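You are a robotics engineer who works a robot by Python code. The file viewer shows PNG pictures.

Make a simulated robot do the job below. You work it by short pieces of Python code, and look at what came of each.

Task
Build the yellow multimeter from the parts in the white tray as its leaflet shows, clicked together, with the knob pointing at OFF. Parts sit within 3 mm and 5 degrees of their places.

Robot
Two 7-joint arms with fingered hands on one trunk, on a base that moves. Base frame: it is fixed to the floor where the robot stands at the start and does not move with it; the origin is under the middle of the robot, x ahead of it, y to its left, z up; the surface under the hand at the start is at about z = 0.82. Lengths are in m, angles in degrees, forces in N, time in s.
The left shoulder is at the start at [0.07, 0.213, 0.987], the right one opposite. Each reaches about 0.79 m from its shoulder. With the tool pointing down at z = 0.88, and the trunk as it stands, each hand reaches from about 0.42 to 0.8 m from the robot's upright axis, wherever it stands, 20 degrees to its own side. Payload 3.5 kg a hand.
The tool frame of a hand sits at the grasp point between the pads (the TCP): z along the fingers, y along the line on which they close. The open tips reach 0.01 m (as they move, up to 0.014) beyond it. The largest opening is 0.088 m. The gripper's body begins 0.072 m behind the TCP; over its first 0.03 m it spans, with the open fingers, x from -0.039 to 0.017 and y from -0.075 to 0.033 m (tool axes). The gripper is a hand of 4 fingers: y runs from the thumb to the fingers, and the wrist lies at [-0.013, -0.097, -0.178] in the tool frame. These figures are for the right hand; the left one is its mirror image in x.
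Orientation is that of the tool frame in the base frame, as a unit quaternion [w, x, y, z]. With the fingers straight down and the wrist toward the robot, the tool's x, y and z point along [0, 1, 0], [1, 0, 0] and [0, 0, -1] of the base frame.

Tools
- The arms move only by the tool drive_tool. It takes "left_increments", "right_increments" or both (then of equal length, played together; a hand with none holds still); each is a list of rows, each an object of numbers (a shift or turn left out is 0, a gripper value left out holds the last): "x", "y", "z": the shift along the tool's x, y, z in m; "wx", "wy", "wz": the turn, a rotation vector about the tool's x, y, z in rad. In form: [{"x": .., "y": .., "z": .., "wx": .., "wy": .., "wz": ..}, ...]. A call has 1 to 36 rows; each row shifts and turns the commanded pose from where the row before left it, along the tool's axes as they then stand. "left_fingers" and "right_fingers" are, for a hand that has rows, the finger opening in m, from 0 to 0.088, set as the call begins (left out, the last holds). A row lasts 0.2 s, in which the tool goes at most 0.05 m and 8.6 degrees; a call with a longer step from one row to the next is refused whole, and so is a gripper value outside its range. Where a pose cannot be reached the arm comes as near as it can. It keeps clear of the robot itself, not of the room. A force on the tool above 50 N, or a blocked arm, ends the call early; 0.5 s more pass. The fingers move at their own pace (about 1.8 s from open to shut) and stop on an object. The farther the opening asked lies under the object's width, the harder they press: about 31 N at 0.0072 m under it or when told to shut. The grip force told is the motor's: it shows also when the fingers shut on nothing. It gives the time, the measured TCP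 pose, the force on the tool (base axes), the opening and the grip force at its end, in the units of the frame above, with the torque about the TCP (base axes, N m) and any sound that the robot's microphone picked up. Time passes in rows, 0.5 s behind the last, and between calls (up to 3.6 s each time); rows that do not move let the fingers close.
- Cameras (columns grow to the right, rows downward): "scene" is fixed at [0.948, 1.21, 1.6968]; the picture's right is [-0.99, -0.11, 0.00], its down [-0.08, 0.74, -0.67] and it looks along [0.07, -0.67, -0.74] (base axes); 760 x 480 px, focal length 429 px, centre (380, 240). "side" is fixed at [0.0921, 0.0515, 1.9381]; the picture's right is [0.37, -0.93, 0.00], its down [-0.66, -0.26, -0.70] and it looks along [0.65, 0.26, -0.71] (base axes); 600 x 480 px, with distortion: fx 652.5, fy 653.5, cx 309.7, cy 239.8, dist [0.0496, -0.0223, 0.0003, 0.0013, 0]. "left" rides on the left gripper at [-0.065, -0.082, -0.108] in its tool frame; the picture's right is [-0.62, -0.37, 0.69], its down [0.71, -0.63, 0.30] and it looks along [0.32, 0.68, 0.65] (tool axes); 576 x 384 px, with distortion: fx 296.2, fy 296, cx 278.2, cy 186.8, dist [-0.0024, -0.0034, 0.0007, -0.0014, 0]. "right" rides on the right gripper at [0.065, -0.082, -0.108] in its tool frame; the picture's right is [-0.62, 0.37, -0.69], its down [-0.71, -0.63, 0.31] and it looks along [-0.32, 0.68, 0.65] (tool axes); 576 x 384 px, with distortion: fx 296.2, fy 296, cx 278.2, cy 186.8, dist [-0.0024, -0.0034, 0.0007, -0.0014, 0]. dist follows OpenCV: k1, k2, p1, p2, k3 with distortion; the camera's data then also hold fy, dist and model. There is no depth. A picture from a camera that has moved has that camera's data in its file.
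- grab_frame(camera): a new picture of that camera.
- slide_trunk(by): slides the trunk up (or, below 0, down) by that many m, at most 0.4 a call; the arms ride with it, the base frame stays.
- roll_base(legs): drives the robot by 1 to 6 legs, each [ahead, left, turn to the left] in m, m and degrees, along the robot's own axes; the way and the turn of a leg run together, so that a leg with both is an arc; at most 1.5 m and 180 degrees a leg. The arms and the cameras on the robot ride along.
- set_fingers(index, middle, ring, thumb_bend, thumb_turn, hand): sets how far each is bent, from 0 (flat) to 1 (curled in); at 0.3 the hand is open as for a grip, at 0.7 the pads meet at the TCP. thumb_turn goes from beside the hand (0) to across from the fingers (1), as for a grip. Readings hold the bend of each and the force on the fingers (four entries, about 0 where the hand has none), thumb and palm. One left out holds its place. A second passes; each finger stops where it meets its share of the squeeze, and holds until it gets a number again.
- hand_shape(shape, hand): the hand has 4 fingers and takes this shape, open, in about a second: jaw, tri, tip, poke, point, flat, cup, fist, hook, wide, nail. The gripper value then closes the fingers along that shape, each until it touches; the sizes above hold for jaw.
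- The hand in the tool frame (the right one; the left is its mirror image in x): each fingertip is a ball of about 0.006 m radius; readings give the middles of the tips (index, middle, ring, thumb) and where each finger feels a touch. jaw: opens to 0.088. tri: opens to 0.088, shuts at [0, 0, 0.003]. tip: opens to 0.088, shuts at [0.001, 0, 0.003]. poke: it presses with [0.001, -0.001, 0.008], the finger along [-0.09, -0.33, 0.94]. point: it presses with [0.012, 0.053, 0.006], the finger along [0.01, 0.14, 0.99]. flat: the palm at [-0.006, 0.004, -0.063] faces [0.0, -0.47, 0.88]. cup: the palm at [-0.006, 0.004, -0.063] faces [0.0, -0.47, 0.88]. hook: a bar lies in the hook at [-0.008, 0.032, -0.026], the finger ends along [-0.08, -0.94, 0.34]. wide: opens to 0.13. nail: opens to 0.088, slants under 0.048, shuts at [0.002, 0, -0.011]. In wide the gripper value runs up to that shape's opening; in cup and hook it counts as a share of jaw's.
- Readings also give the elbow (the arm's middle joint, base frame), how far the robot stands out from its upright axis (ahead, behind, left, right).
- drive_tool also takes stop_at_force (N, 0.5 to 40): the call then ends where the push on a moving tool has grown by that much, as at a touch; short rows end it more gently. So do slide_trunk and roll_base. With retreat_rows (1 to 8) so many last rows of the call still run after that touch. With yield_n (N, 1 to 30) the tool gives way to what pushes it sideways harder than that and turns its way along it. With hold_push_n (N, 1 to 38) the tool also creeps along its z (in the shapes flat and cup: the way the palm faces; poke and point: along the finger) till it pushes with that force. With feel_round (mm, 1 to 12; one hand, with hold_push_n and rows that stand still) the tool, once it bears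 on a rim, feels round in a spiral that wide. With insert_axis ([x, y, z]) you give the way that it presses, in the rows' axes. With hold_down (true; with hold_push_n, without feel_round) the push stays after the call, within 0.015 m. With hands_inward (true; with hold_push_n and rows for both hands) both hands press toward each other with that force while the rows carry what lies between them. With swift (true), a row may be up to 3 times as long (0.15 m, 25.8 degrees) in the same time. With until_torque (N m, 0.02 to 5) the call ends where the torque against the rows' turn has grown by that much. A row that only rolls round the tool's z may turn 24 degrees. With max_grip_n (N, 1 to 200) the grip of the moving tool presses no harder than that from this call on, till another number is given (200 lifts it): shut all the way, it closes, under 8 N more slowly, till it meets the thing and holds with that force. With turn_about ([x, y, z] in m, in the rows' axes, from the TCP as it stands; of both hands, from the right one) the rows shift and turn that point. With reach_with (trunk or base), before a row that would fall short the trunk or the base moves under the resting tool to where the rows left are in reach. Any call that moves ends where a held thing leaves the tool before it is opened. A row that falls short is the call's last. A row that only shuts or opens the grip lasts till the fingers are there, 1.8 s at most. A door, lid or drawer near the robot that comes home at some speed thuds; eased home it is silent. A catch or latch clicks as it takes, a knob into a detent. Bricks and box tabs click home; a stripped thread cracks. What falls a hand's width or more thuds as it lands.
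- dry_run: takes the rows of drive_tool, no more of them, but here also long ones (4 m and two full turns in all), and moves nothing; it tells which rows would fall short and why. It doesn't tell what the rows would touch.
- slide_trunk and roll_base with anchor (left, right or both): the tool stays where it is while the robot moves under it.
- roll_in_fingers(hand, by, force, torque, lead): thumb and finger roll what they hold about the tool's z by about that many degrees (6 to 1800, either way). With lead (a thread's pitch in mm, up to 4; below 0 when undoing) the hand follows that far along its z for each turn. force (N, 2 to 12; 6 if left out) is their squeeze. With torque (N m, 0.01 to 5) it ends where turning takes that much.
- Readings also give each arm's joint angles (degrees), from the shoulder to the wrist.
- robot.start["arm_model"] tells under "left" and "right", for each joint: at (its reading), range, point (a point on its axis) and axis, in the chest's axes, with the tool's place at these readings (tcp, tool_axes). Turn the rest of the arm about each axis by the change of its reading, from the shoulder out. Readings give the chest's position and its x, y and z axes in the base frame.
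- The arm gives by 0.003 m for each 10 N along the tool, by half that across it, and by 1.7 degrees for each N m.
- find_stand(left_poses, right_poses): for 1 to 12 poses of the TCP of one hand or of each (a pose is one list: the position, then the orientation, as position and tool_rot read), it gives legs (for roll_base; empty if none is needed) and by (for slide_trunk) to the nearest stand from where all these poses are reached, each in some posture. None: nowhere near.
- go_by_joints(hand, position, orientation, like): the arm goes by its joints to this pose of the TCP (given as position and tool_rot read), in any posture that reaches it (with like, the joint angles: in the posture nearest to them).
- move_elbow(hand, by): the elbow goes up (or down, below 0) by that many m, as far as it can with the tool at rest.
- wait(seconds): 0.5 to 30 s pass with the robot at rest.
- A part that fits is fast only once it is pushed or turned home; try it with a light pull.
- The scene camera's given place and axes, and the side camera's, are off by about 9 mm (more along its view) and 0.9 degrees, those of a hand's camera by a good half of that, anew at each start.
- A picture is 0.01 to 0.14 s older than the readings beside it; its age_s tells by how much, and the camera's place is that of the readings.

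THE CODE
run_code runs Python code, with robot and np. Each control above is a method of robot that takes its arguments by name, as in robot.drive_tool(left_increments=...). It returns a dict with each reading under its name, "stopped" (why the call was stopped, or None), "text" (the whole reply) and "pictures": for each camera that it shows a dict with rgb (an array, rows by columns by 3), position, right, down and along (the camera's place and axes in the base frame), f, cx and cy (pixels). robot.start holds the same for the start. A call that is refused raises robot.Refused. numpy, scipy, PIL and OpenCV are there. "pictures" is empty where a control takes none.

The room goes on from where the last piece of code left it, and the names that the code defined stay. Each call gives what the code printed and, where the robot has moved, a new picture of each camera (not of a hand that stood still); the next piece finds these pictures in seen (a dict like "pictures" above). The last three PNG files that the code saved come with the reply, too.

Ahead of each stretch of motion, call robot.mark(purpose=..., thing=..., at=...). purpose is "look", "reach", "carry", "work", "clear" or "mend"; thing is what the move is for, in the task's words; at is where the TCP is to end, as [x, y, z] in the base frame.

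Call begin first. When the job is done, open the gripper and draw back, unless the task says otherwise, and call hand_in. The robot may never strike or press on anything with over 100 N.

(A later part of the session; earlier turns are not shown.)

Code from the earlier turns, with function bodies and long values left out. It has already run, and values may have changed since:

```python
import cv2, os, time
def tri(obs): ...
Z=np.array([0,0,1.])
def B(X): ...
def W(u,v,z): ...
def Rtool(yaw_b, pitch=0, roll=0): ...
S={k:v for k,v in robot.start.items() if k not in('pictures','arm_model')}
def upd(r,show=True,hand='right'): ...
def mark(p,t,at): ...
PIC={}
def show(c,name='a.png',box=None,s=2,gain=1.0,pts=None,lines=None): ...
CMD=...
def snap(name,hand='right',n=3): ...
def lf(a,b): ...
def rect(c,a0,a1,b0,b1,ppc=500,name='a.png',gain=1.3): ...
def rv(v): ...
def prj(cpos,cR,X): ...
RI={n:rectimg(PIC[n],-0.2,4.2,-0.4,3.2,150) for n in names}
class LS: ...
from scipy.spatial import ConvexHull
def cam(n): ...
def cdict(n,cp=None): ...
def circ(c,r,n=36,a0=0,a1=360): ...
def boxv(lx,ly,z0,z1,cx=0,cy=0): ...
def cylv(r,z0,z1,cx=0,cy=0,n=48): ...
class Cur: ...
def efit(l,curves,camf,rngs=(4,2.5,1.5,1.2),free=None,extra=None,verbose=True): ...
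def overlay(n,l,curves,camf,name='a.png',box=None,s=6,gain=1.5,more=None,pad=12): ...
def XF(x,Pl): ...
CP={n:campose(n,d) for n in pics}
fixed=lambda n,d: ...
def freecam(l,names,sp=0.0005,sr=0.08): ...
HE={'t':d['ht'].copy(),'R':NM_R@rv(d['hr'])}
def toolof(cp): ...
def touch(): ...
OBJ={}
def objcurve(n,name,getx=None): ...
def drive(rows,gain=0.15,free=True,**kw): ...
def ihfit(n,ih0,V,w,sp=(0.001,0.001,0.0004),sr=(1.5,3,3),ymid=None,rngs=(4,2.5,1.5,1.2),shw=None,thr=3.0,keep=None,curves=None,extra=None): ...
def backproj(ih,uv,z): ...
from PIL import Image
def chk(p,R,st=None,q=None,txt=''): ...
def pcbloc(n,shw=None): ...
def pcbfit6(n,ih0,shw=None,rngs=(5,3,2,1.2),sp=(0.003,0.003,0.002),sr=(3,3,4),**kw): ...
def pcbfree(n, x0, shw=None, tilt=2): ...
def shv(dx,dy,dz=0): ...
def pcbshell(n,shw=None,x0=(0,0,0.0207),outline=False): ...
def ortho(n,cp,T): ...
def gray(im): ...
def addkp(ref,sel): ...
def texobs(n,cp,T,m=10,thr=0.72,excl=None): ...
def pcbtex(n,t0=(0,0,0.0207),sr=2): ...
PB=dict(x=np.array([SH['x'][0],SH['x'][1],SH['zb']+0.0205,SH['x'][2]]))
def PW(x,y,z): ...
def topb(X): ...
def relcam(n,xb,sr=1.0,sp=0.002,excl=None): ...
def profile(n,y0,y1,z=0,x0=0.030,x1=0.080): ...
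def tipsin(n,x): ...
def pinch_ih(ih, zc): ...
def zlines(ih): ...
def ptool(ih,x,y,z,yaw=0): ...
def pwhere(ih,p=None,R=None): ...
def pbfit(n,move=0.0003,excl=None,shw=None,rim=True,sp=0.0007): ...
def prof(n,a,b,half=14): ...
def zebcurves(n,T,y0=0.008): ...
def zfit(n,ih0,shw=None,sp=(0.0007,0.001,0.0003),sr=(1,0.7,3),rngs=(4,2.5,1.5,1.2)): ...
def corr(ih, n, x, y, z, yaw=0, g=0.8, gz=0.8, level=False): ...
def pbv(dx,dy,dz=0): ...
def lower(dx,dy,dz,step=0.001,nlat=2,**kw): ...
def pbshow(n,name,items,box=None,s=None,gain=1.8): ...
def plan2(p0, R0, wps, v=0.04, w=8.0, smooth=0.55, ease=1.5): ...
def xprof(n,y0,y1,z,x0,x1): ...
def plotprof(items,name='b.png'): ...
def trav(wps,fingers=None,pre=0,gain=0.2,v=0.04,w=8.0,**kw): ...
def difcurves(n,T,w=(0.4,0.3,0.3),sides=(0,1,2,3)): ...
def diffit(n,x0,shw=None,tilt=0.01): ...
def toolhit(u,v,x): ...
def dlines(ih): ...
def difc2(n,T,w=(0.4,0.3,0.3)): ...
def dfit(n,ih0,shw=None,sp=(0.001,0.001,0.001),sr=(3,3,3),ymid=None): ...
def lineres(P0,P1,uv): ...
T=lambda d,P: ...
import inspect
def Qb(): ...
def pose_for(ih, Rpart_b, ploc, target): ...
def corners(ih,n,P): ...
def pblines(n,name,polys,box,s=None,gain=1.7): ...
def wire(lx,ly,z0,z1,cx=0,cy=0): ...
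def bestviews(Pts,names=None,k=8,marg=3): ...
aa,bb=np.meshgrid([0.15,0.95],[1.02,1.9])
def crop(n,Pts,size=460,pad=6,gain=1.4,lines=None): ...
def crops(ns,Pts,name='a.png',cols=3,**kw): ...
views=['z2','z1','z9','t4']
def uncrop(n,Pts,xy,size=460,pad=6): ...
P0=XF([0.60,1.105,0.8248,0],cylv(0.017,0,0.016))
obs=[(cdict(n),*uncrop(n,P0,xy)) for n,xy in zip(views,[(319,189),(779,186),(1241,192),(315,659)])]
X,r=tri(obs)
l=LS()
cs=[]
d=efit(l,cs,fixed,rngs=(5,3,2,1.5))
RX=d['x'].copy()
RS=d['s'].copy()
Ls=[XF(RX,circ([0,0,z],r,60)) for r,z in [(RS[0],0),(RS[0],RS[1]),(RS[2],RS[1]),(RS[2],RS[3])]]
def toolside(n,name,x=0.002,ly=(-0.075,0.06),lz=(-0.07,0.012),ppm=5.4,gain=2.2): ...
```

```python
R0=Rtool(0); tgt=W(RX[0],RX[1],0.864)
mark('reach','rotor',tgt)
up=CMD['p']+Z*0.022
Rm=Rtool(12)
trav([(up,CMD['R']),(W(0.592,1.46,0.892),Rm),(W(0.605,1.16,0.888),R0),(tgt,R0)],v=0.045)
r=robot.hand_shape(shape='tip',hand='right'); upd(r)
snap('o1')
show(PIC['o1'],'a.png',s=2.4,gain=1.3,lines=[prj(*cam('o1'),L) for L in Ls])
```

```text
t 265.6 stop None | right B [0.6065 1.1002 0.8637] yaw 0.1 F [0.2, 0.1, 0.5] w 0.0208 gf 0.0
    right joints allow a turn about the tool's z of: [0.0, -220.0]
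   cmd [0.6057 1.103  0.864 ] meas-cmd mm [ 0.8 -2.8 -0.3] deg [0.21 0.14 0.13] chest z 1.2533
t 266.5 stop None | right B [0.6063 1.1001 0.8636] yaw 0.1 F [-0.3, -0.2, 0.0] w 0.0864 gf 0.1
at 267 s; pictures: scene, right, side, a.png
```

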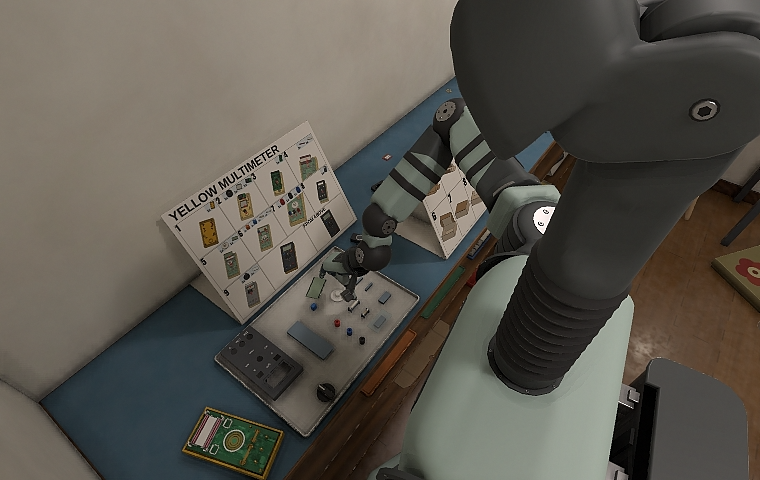

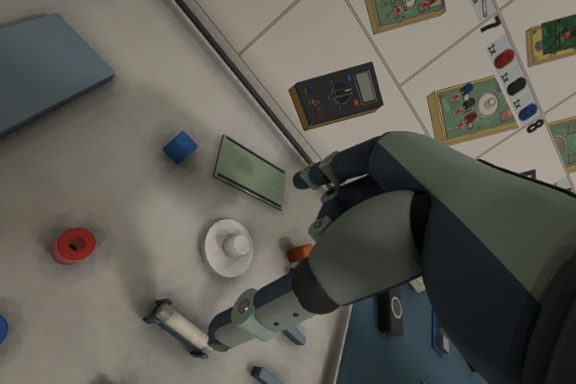

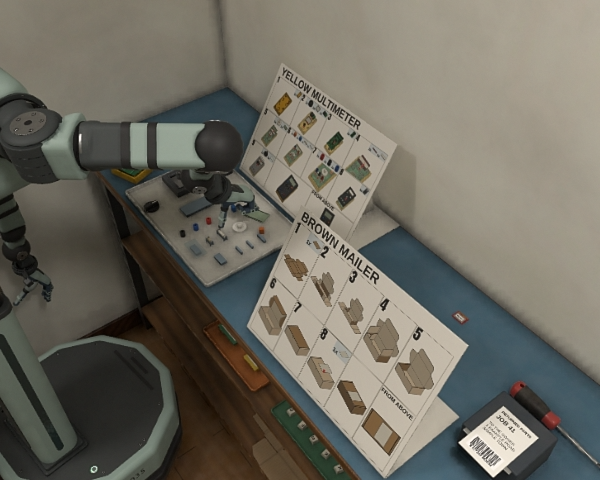

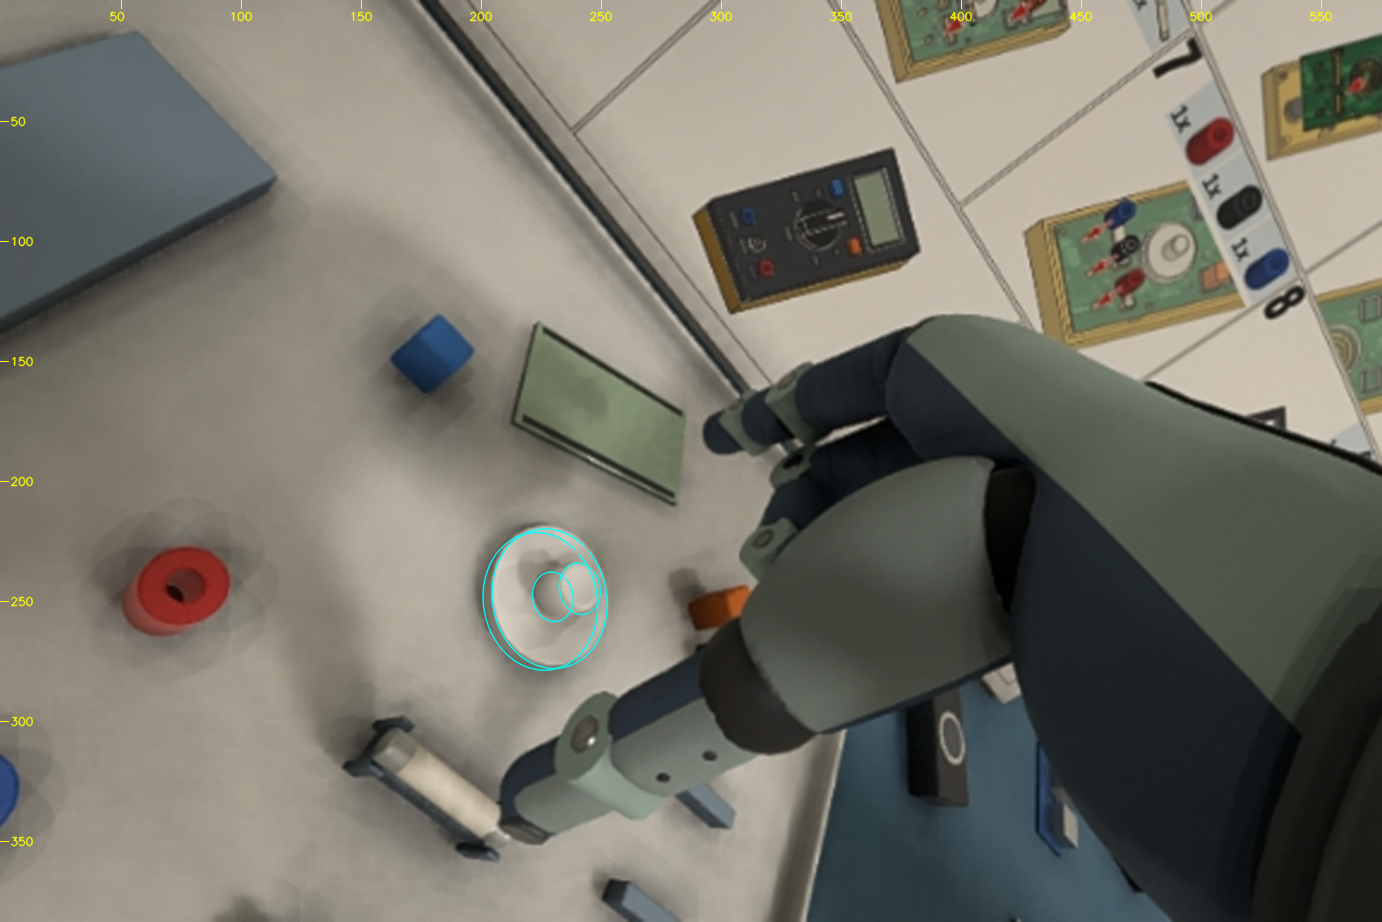

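```python
def rotc(n,getx): return [Cur(n,lambda d:XF(getx(d),circ([0,0,0.004],0.0169,60)),(.33,.33,.33),thr=2.0)]
def locate2(n,cs,rngs=(4,2.5,1.5,1.2),sp=0.0007,shw=None):
    CP.pop(n,None); l=LS(); cf=freecam(l,[n],sp,0.1); d=efit(l,cs,cf,rngs=rngs); 
    if shw: overlay(n,l,cs,cf,shw,None,None,1.4)
    CP[n]=cf(n,d); print('   located',n,(B(d['dp'+n])*1e3).round(2),'sd',(l.sd['dp'+n]*1e3).round(2),'tool',B(toolof(CP[n])[0]).round(4))
locate2('o1',rotc('o1',lambda d:RX)+[objcurve('o1','lcd')],shw='a.png')
print(S['right_joint angles'], [j['range'] for j in robot.start['arm_model']['right']['joints']] if 'joints' in robot.start['arm_model']['right'] else robot.start['arm_model']['right'])
print(S['right_fingertips'])
```

```text
fit o1 n 149 med|e| 0.07 rms 0.13
   located o1 [-0.67 -0.36  0.16] sd [0.07 0.12 0.18] tool [0.6063 1.1005 0.8642]
[96.8, 50.5, 42.2, 118.4, 30.3, 48.2, -31.6] {'at': [158.67, 33.66, 48.62, 95.56, 65.08, -23.61, -32.4], 'range': [[-66.0, 170.0], [-23.0, 147.0], [-147.0, 147.0], [2.0, 144.0], [-84.0, 84.0], [-115.0, 115.0], [-172.0, 172.0]], 'point': [[0.0674, -0.1451, 0.0004], [0.0674, -0.2126, 0.0004], [0.094, -0.2616, 0.0691], [0.1783, -0.358, 0.2338], [0.3517, -0.2225, 0.2727], [0.4113, -0.2381, 0.2348], [0.4445, -0.2381, 0.191]], 'axis': [[0.0, -1.0, 0.0003], [0.9325, -0.0001, -0.3613], [0.3007, -0.554, 0.7763], [-0.5673, 0.5504, 0.6125], [-0.3736, 0.4909, -0.7871], [-0.4265, -0.8444, -0.3242], [0.6051, 0.0, -0.7961]], 'slides': [False, False, False, False, False, False, False], 'tcp': [0.5089, -0.2255, 0.0573], 'tool_axes': [[0.0, 1.0, 0.0], [1.0, 0.0, 0.0042], [0.0042, 0.0, -1.0]]}
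[[0.0, 0.0494, 0.002], [-0.0072, -0.0029, -0.0399], [-0.0204, -0.0059, -0.0471], [0.0009, -0.0495, 0.0022]]
at 267 s; pictures: a.png
```

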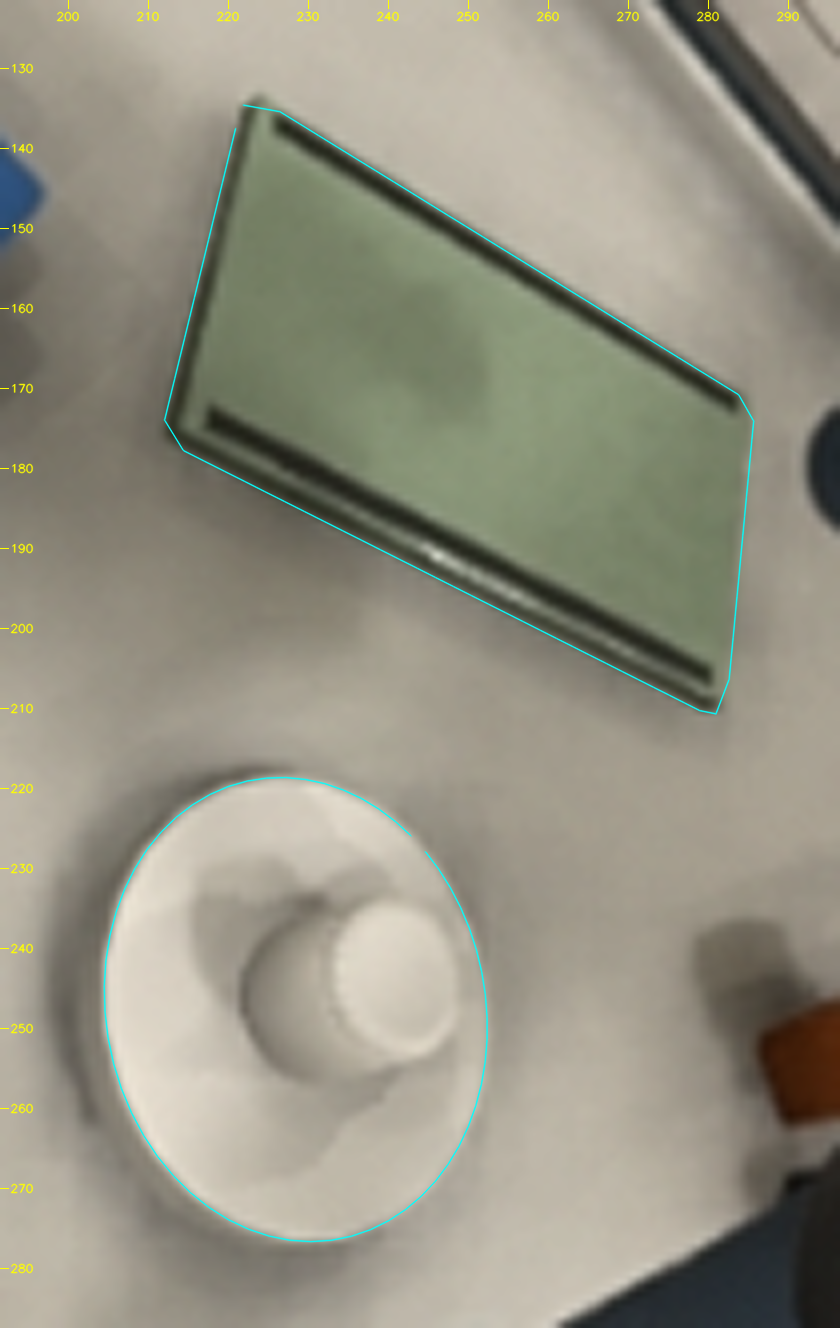

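```python
p,R=toolof(CP['o1']); e=p-CMD['p']; print(B(e)*1e3)
R1=Rtool(8); tg=W(RX[0],RX[1],0.8404)-R1@[0.001,0,0]-e*[0.6,0.6,0]
mark('reach','rotor',tg)
trav([(tg+Z*0.014,R1),(tg,R1)],fingers=0.028,pre=1,v=0.005,w=2.5,stop_at_force=2.5,free=False)
snap('o2'); locate2('o2',rotc('o2',lambda d:RX)+[objcurve('o2','lcd')],shw='a.png'); tipsin('o2',RX)
```

```text
[ 0.4825 -1.9997  0.3035]
t 270.2 stop None | right B [0.6054 1.1046 0.8418] yaw 7.9 F [-0.1, 0.6, 0.2] w 0.0291 gf 0.1
    right joints allow a turn about the tool's z of: [250.0, -210.0]
   cmd [0.6055 1.1032 0.8404] meas-cmd mm [-0.2  1.3  1.4] deg [-0.1   0.05 -0.1 ] chest z 1.2533
  fit o2 n 94 med|e| 0.05 rms 0.20
   located o2 [ 0.02 -0.65 -0.87] sd [0.16 0.18 0.26] tool [0.6056 1.1041 0.8408]
   tips in part: index [19.5  4.2 12.8] thumb [-20.3  -0.8  13.8] []
at 270 s; pictures: scene, right, side, a.png
```

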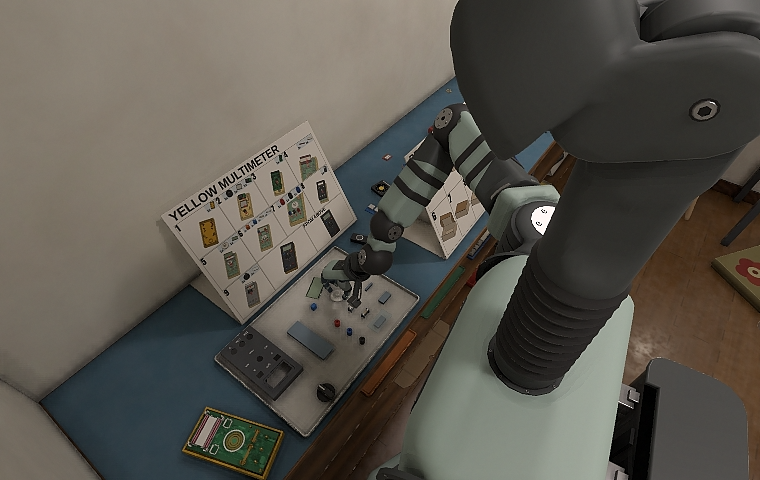

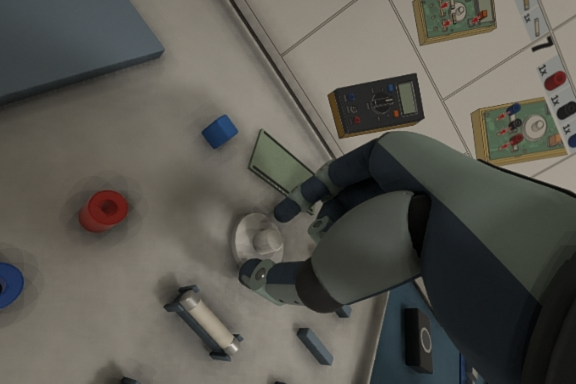

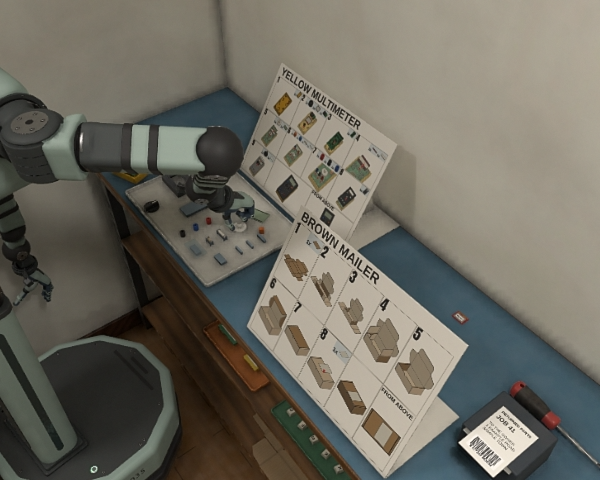

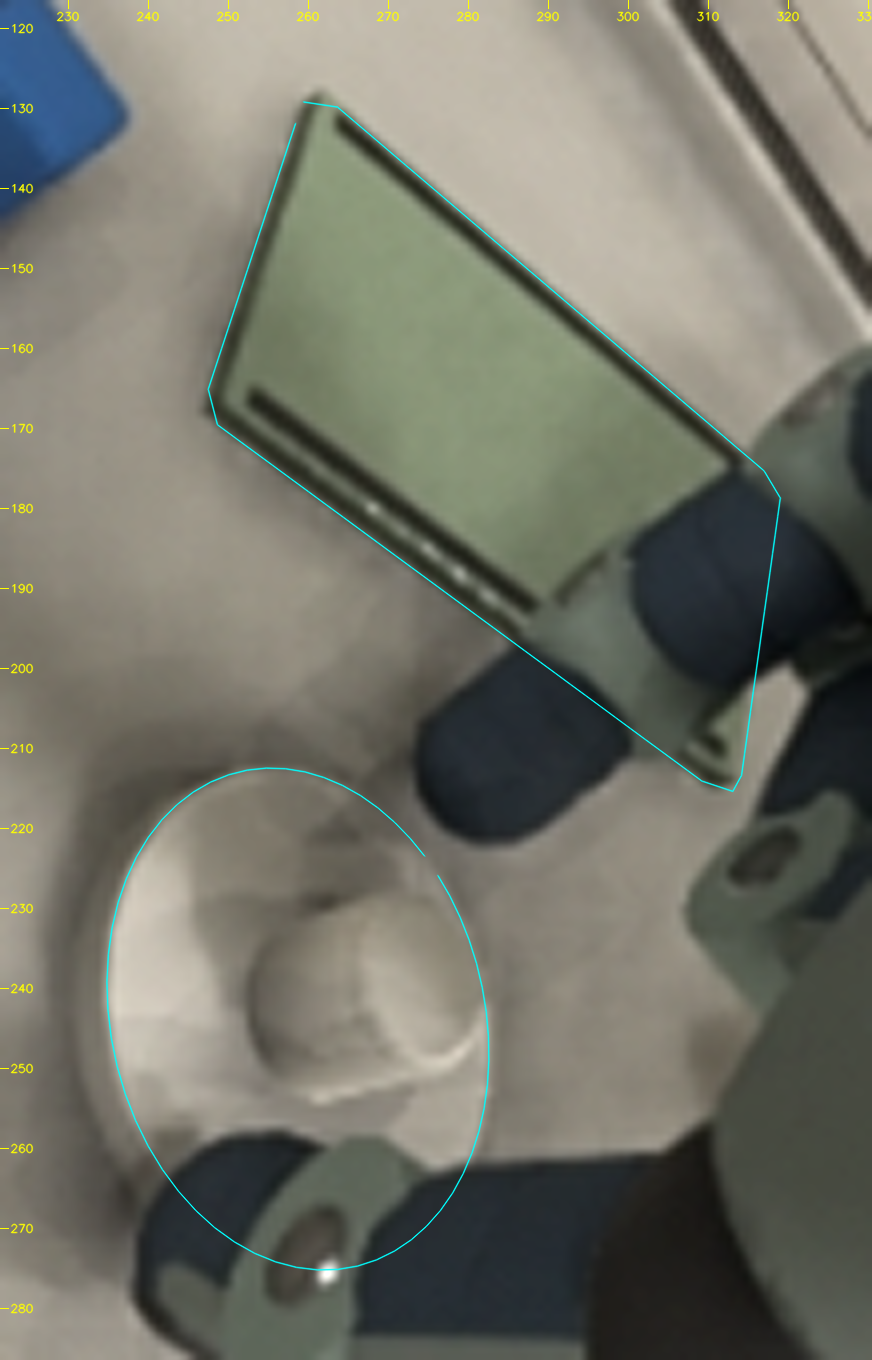

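```python
def rowb(du,dv,dz):
    d=CMD['R'].T@(W(du,dv,dz)-W(0,0,0)); return dict(x=float(d[0]),y=float(d[1]),z=float(d[2]))
r=drive([rowb(0.0002,-0.001,-0.0008)]*2+[{}]*4,right_fingers=0.0,max_grip_n=7,gain=0,free=False)
print(S['right_fingertips'],S['right_finger forces'],touch())
snap('o3')
show(PIC['o3'],'a.png',(215,180,325,300),9,1.5)
```

```text
t 271.8 stop None | right B [0.6064 1.1007 0.8379] yaw 7.9 F [0.0, 0.2, -0.5] w 0.0134 gf 3.3
    right joints allow a turn about the tool's z of: [250.0, -210.0]
   cmd [0.6059 1.1012 0.8388] meas-cmd mm [ 0.5 -0.5 -0.9] deg [-0.1   0.05 -0.1 ] chest z 1.2533
[[0.0, 0.0107, 0.0025], [-0.007, -0.0029, -0.0432], [-0.0214, -0.0057, -0.0493], [0.0009, -0.0091, 0.0017]] [5.1, 0.1, 0.0, 0.0, 4.7, 0.0] ['right_touch: [[0.0015, 0.0083, 0.0036], -, -, [0.0008, -0.0055, 0.0018]]']
at 272 s; pictures: scene, right, side, a.png
```

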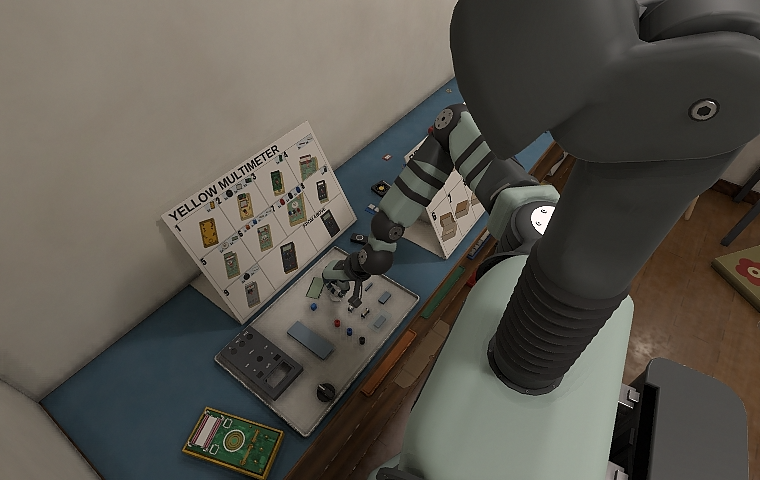

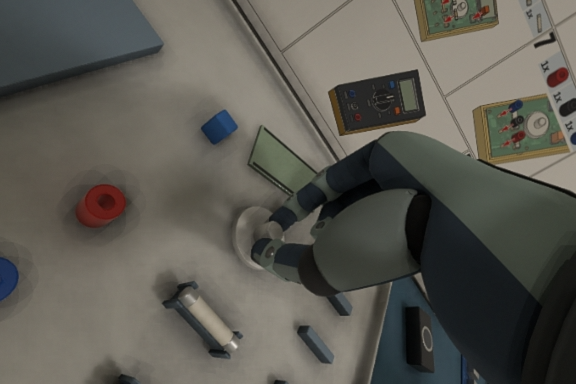

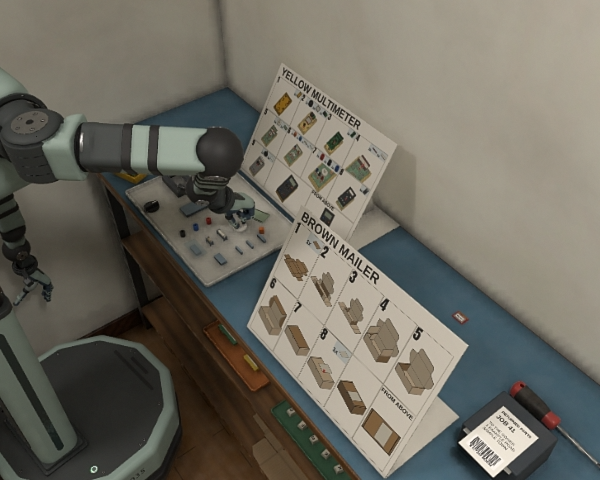

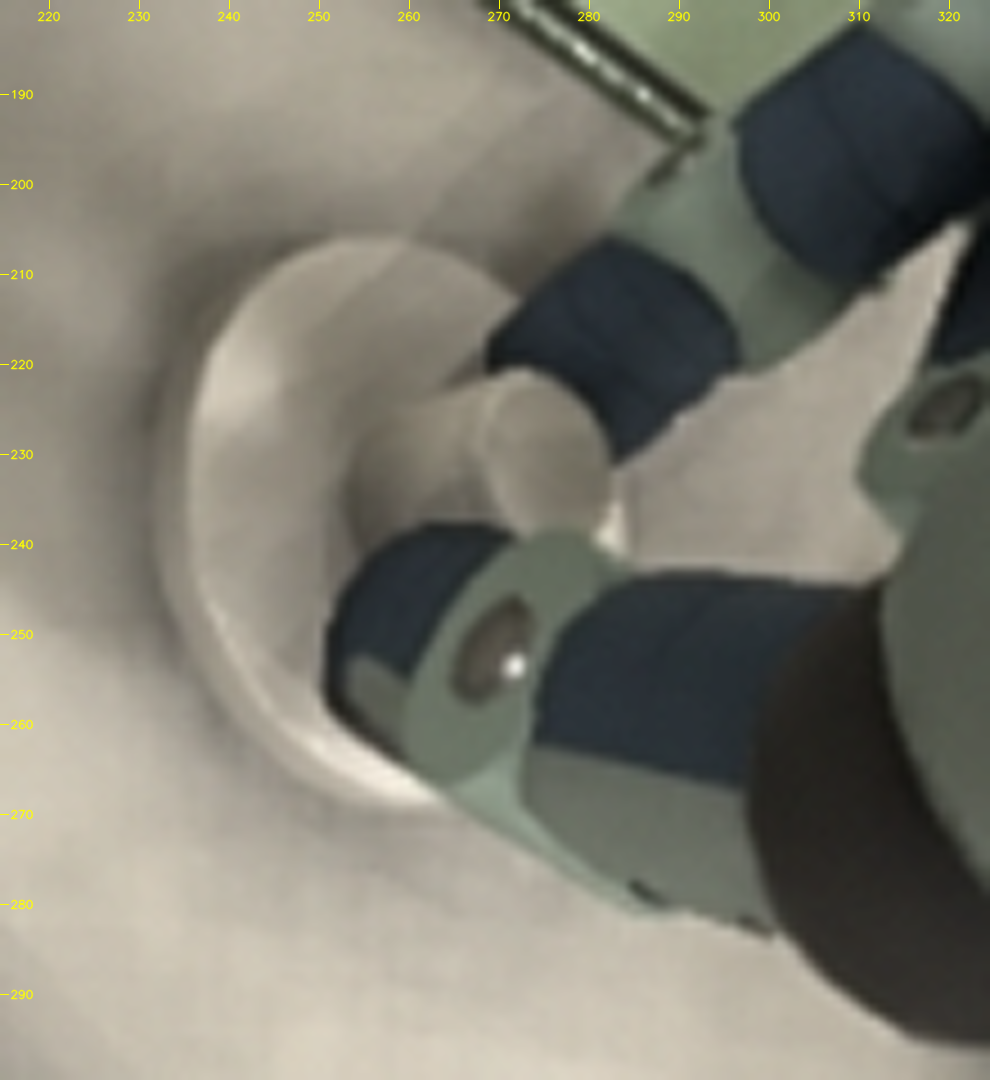

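```python
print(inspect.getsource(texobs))
RING=(-0.0028,0.0)
t_r=np.array([0.0008,0.001,0.0133]); R1=Rtool(14)
hov=PW(RING[0],RING[1],0.009)-R1@t_r
mark('carry','rotor',hov-Z*0.009)
trav([(CMD['p']+Z*0.03,CMD['R']),(W(0.595,1.17,0.888),Rtool(9)),(W(0.55,1.44,0.888),R1),(hov+Z*0.008,R1,0.4),(hov,R1,0.3)],v=0.045)
snap('o4'); print(touch(),S['right_fingertips'])
show(PIC['o4'],'a.png',(150,130,380,340),6,1.5)
```

```text
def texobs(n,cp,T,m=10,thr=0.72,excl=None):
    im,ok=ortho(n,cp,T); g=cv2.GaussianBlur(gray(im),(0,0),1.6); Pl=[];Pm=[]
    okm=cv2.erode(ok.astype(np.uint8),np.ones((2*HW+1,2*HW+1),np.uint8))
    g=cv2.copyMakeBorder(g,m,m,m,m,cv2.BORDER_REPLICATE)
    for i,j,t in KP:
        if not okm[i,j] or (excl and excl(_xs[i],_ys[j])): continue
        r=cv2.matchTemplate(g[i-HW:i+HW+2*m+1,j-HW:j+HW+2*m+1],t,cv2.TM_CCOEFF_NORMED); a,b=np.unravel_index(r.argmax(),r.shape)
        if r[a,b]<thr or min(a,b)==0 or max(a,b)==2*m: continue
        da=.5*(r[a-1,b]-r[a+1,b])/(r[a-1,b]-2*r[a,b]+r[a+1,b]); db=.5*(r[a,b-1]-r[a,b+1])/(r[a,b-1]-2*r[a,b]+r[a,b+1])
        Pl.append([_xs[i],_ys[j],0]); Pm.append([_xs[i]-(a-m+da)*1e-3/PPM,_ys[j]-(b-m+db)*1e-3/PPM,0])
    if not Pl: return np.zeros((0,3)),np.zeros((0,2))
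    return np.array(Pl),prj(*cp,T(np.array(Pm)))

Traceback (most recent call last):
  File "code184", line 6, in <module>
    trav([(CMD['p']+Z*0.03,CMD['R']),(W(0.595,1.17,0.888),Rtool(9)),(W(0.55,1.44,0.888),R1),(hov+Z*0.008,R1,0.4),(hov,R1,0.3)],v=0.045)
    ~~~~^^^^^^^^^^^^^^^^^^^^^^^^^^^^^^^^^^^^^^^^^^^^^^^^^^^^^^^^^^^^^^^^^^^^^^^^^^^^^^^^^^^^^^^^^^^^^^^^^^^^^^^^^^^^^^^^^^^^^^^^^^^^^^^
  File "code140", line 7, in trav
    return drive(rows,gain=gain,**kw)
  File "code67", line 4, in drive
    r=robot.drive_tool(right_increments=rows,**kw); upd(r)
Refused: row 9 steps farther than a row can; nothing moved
at 272 s; pictures: scene, side
```

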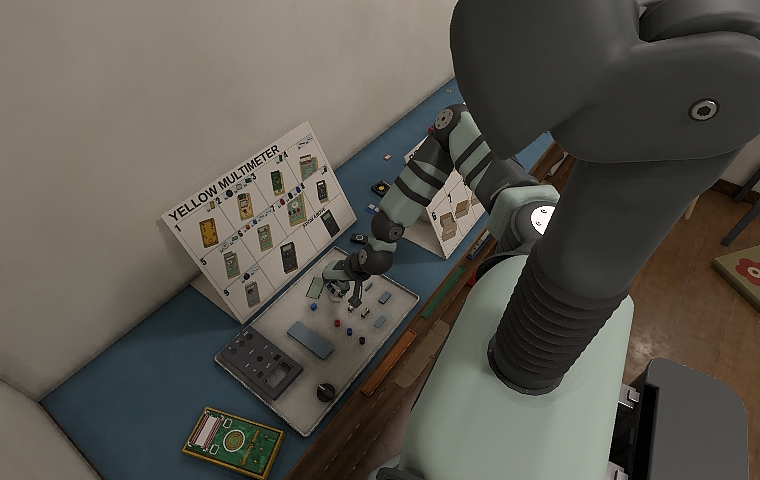

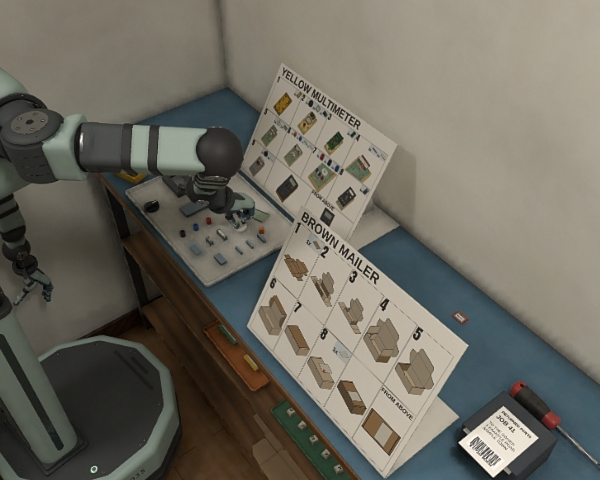

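```python
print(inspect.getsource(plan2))
trav([(CMD['p']+Z*0.03,CMD['R']),(W(0.595,1.17,0.888),Rtool(9)),(W(0.55,1.44,0.888),R1),(hov+Z*0.008,R1,0.4),(hov,R1,0.3)],v=0.04)
snap('o4'); print(touch(),S['right_fingertips'])
show(PIC['o4'],'a.png',(150,130,380,340),6,1.5)
```

```text
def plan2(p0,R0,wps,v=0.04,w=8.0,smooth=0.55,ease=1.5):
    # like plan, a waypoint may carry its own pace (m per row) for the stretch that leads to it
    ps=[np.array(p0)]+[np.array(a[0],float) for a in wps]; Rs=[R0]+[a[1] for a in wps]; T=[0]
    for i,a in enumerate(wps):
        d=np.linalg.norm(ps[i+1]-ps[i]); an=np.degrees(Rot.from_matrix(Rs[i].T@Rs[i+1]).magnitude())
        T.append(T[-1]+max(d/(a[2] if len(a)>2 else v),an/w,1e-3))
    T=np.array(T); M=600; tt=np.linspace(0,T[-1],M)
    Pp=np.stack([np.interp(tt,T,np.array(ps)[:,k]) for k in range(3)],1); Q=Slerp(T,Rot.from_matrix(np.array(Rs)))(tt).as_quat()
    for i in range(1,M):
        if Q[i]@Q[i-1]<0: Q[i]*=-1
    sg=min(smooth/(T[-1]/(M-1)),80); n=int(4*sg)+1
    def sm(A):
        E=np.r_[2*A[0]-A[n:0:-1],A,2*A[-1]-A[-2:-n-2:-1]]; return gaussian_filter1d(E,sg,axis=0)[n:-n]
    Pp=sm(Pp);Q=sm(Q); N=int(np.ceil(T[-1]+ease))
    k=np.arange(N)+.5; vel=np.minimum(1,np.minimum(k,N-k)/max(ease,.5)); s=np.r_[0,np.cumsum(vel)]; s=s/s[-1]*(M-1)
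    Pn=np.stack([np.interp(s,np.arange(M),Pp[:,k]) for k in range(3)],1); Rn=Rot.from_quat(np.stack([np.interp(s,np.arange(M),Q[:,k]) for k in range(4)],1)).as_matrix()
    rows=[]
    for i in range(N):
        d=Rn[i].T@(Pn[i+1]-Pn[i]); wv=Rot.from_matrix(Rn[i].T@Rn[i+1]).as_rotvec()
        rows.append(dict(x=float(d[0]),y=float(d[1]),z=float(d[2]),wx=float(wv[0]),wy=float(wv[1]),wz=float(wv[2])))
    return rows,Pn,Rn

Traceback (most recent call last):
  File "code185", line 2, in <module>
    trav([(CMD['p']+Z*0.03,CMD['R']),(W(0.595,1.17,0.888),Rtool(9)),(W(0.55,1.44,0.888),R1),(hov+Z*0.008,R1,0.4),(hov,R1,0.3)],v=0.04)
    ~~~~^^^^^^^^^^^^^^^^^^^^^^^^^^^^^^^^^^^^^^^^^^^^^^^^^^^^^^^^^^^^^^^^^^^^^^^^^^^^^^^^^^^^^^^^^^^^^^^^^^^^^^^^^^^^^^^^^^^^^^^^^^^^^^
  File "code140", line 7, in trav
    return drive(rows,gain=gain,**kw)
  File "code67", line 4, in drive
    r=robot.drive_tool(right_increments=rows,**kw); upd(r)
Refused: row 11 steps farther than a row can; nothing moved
at 272 s; pictures: scene, side
```

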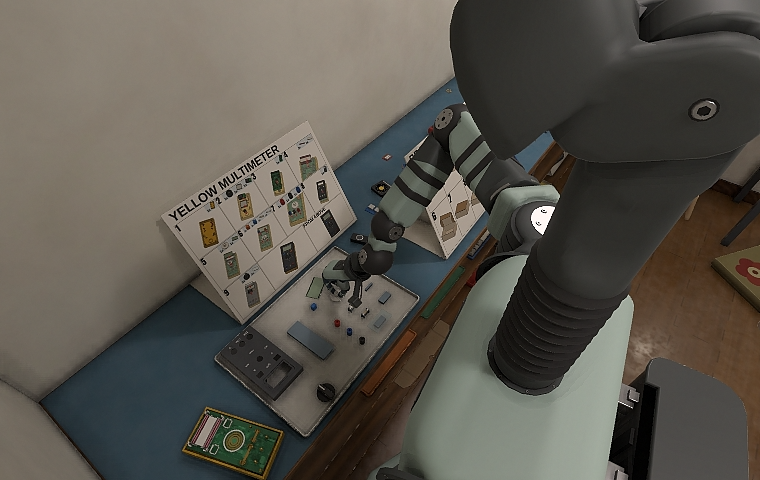

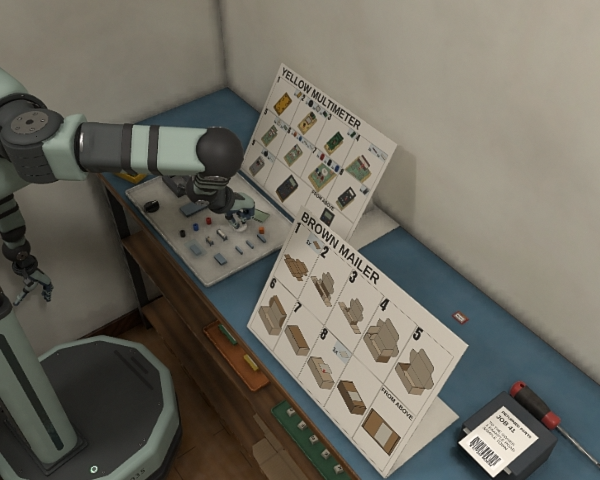

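```python
trav([(CMD['p']+Z*0.03,CMD['R'],0.015),(W(0.595,1.17,0.888),Rtool(9)),(W(0.55,1.44,0.888),R1),(hov+Z*0.008,R1,0.02),(hov,R1,0.006)],v=0.042)
snap('o4'); print(touch(),S['right_fingertips'])
show(PIC['o4'],'a.png',(150,130,380,340),6,1.5)
```

```text
t 275.7 stop None | right B [0.5382 1.4745 0.8654] yaw 14.0 F [-1.2, 0.4, 0.2] w 0.0105 gf 2.6
    right joints allow a turn about the tool's z of: [10.0, -140.0]
   cmd [0.5396 1.4727 0.8659] meas-cmd mm [-1.4  1.8 -0.5] deg [-0.32  0.13 -0.03] chest z 1.2537
['right_touch: [[0.0016, 0.0079, 0.0034], -, -, [0.0012, -0.0041, 0.0023]]'] [[0.0014, 0.0118, 0.0028], [-0.0071, -0.0032, -0.0458], [-0.0206, -0.0049, -0.0513], [0.0009, -0.0091, 0.0017]]
at 276 s; pictures: scene, right, side, a.png
```

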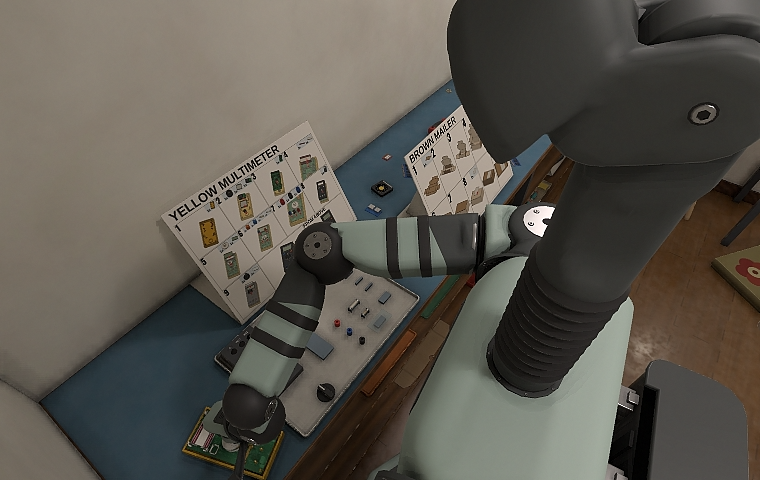

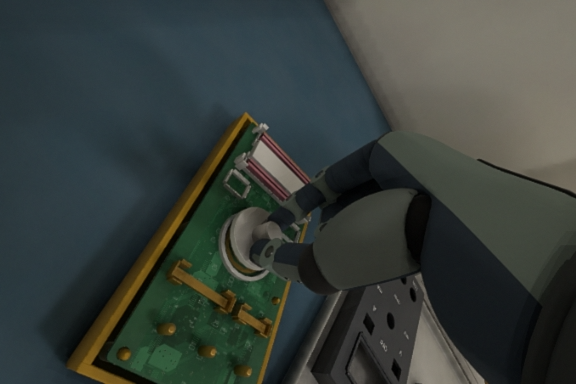

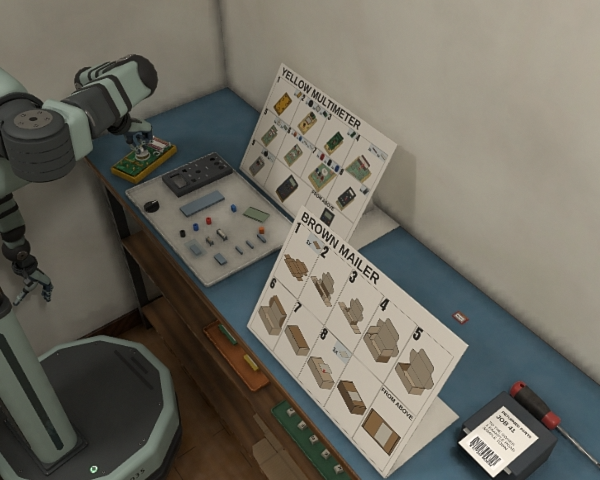

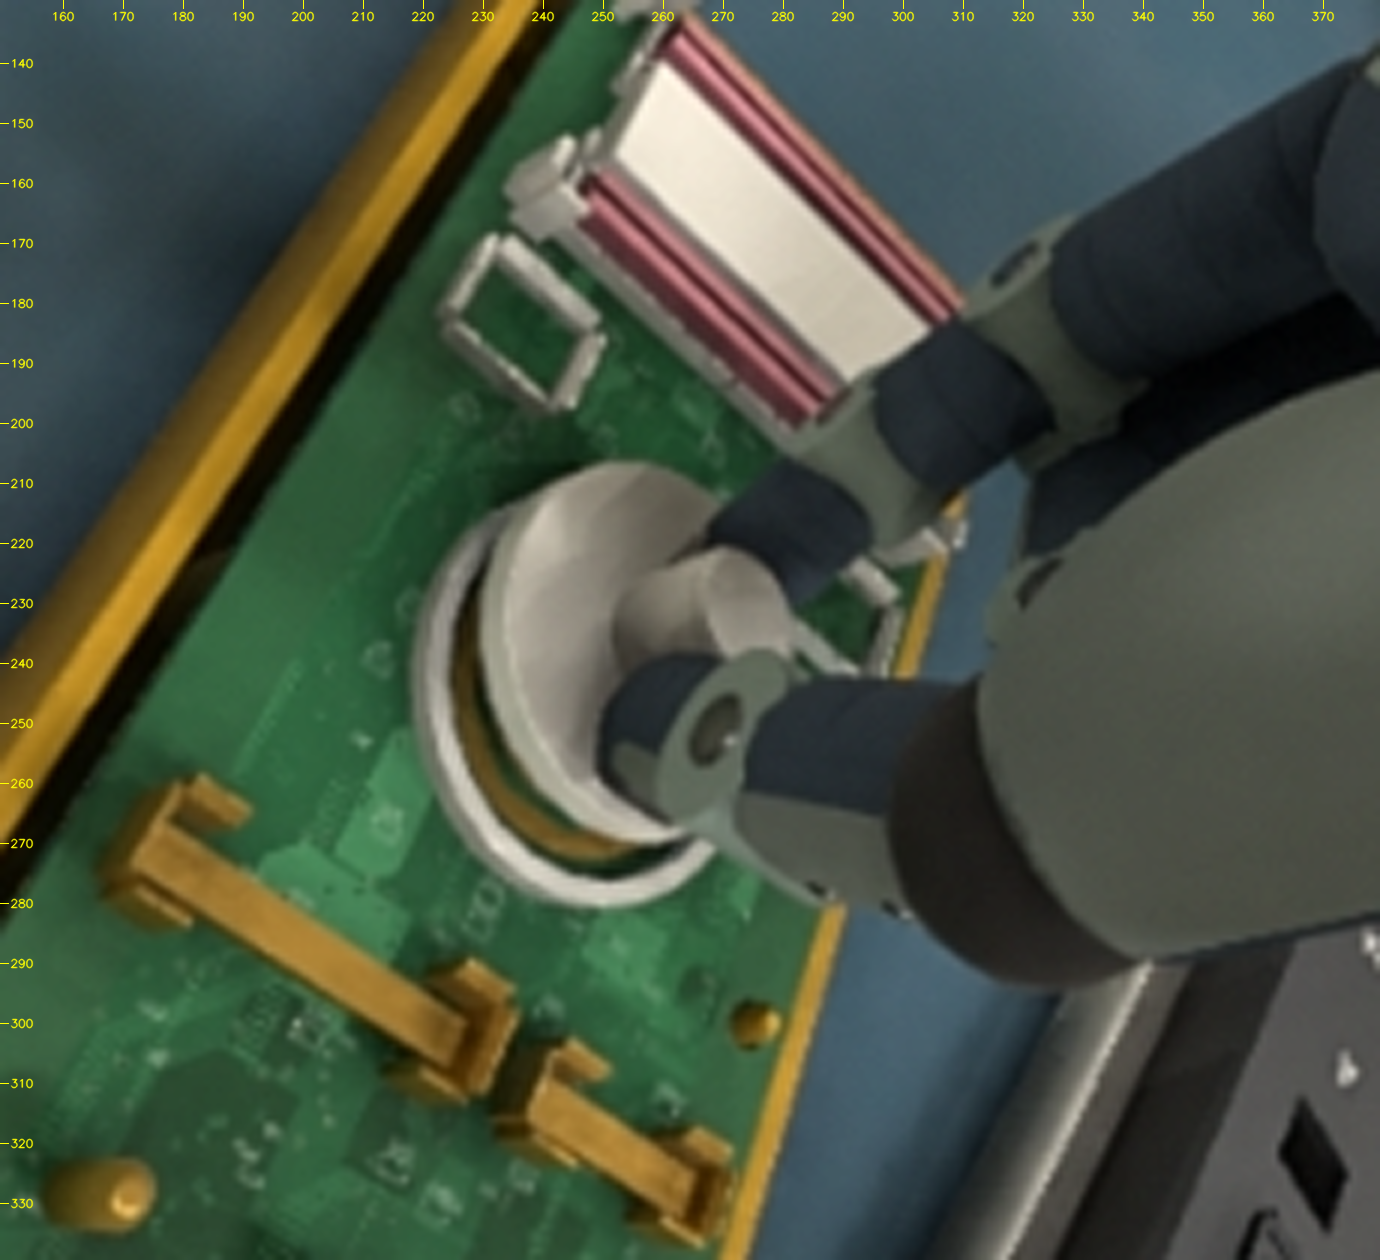

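```python
pbfit('o4',excl=lambda x,y:np.hypot(x+0.0028,y)<0.027 or x>0.03)
Q0=np.array([[0,1,0],[1,0,0],[0,0,-1.]])
def rotcur(n,T):
    kp=lambda uv:~((uv[:,0]>266)&(uv[:,1]>210))&~((uv[:,0]>258)&(uv[:,1]>236))
    return [Cur(n,lambda d:T(d,cylv(0.0169,0,0.004,n=72)),(.5,.0,.5),hull=True,thr=4,keep=kp,mask=None,step=2)]
def rotfit(n,ih0,shw=None):
    ih=ihfit(n,ih0,None,None,sp=(0.0007,0.0007,0.0006),sr=(2.5,2.5,0.01),curves=rotcur,rngs=(3,2,1.5,1.2),extra=lambda d,T:np.r_[(T(d,[[0,0,0.0105]])[0,1]-0.0012)/0.0004,(prj(HE['t'],HE['R'],T(d,[[0,0,0.015]]))[0]-TOPUV)/0.5])
    if shw:
        T=lambda P:prj(HE['t'],HE['R'],np.asarray(P)@ih[1].T+ih[0])
        show(PIC[n],shw,(210,195,300,290),11,1.5,lines=[T(circ([0,0,z],r,60)) for r,z in [(0.0169,0),(0.0169,0.004),(0.006,0.004),(0.005,0.015)]]+[(prj(*cam(n),XF(PB['x'],circ([RING[0],RING[1],z],r,60))),(255,0,255)) for r,z in [(RI,0.003),(RO,0.003),(RO,0)]])
    return ih
RI,RO=0.0174,0.019
TOPUV=np.array([274.3,231.5])
ihr=rotfit('o4',(t_r,Q0),'a.png'); pwhere(ihr,*toolof(CP['o4']))
```

```text
board [0.5429 1.4746 0.8436 0.3593] moved [-0.09 -0.06 -0.    0.22] n 38 med 0.22 cam [0.54 0.44 1.67] sd [0.28 0.28 0.12]
  fit o4 n 51 med|e| 0.08 rms 0.13
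   in hand [ 2.1   0.94 13.86] [ 1.54 -0.81 -0.  ] sd [0.15 0.23 0.34] [0.51 0.84 0.01]
   part on board mm [-2.2   2.58  9.71] rpy [-1.27  1.7  -6.66]
at 276 s; pictures: a.png
```

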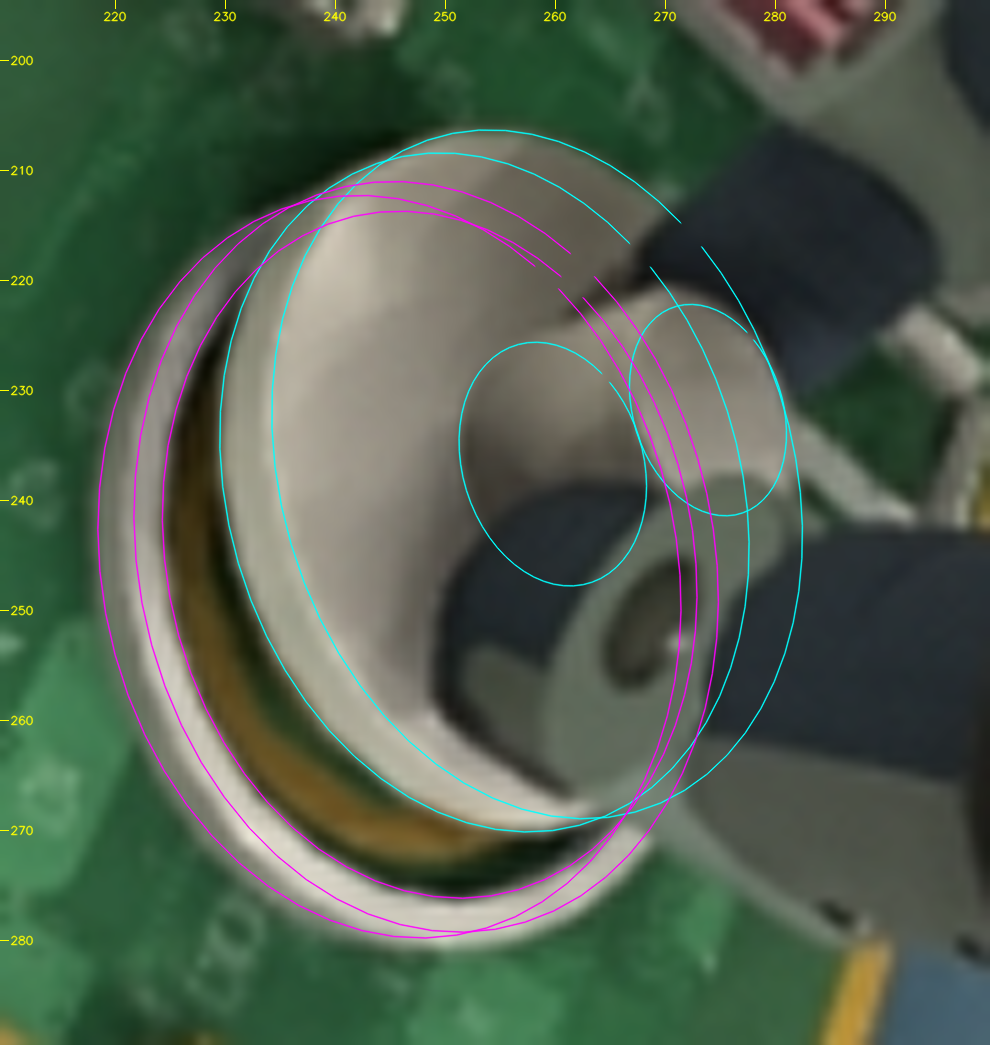

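```python
def ringfit(n):
    l=LS(); l.add('c',RING,0.001); l.add('r',[0.019],0.0006)
    kp=lambda uv:(uv[:,1]>222)&(uv[:,0]<262)&((uv[:,0]<232)|(uv[:,1]>265))
    cs=[Cur(n,lambda d:XF(PB['x'],cylv(d['r'][0],0,0.003,*d['c'],n=72)),(.5,0,.5),hull=True,thr=4,keep=kp,mask=None,step=2)]
    d=efit(l,cs,fixed,rngs=(2.5,1.5,1.2)); print('   ring',(d['c']*1e3).round(2),(d['r']*1e3).round(2),(l.sd['c']*1e3).round(2)); return d
ringfit('o4')
def corrp(ih,n,x,y,z,g=0.7,gz=0.7,Rn=None):
    p,R=toolof(CP[n]); e=p-CMD['p']; print('   seen-cmd',(B(e)*1e3).round(1))
    Rt=R if Rn is None else Rn
    return PW(x,y,z)-Rt@ih[0]-e*[g,g,gz], Rt@R.T@CMD['R']
Rn=Qb()@rv([0,0,np.radians(-6.66)])@ihr[1].T
pc,Rc=corrp(ihr,'o4',RING[0]-0.0002,RING[1],0.0047,g=0.5,gz=0.8,Rn=Rn)
trav([(pc,Rc)],v=0.002,w=1,stop_at_force=2,free=False)
snap('o5'); pbfit('o5',excl=lambda x,y:np.hypot(x+0.0028,y)<0.025 or x>0.03); ihr=rotfit('o5',ihr,'a.png'); pwhere(ihr,*toolof(CP['o5'])); ringfit('o5')
```

```text
fit o4 n 44 med|e| 0.12 rms 0.25
   ring [-3.09 -0.14] [19.19] [0.15 0.08]
   seen-cmd [0.2 1.1 1.4]
t 277.1 stop None | right B [0.5386 1.4712 0.8616] yaw 13.9 F [-0.8, 0.8, -1.0] w 0.0105 gf 3.1
    right joints allow a turn about the tool's z of: [10.0, -140.0]
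   cmd [0.5393 1.4705 0.861 ] meas-cmd mm [-0.6  0.7  0.6] deg [ 0.    0.04 -0.07] chest z 1.2537
   board [0.5429 1.4747 0.8436 0.361 ] moved [-0.01  0.04 -0.    0.09] n 39 med 0.26 cam [ 0.13 -0.06  0.38] sd [0.28 0.28 0.11]
  fit o5 n 49 med|e| 0.12 rms 0.29
   in hand [ 1.34  0.94 13.84] [-0.33 -2.69 -0.  ] sd [0.16 0.24 0.36] [0.57 0.88 0.01]
   part on board mm [-2.57 -0.45  3.98] rpy [-2.5  -0.26 -6.83]
  fit o5 n 40 med|e| 0.10 rms 0.15
   ring [-2.91 -0.26] [19.38] [0.19 0.09]
at 277 s; pictures: scene, right, side, a.png
```

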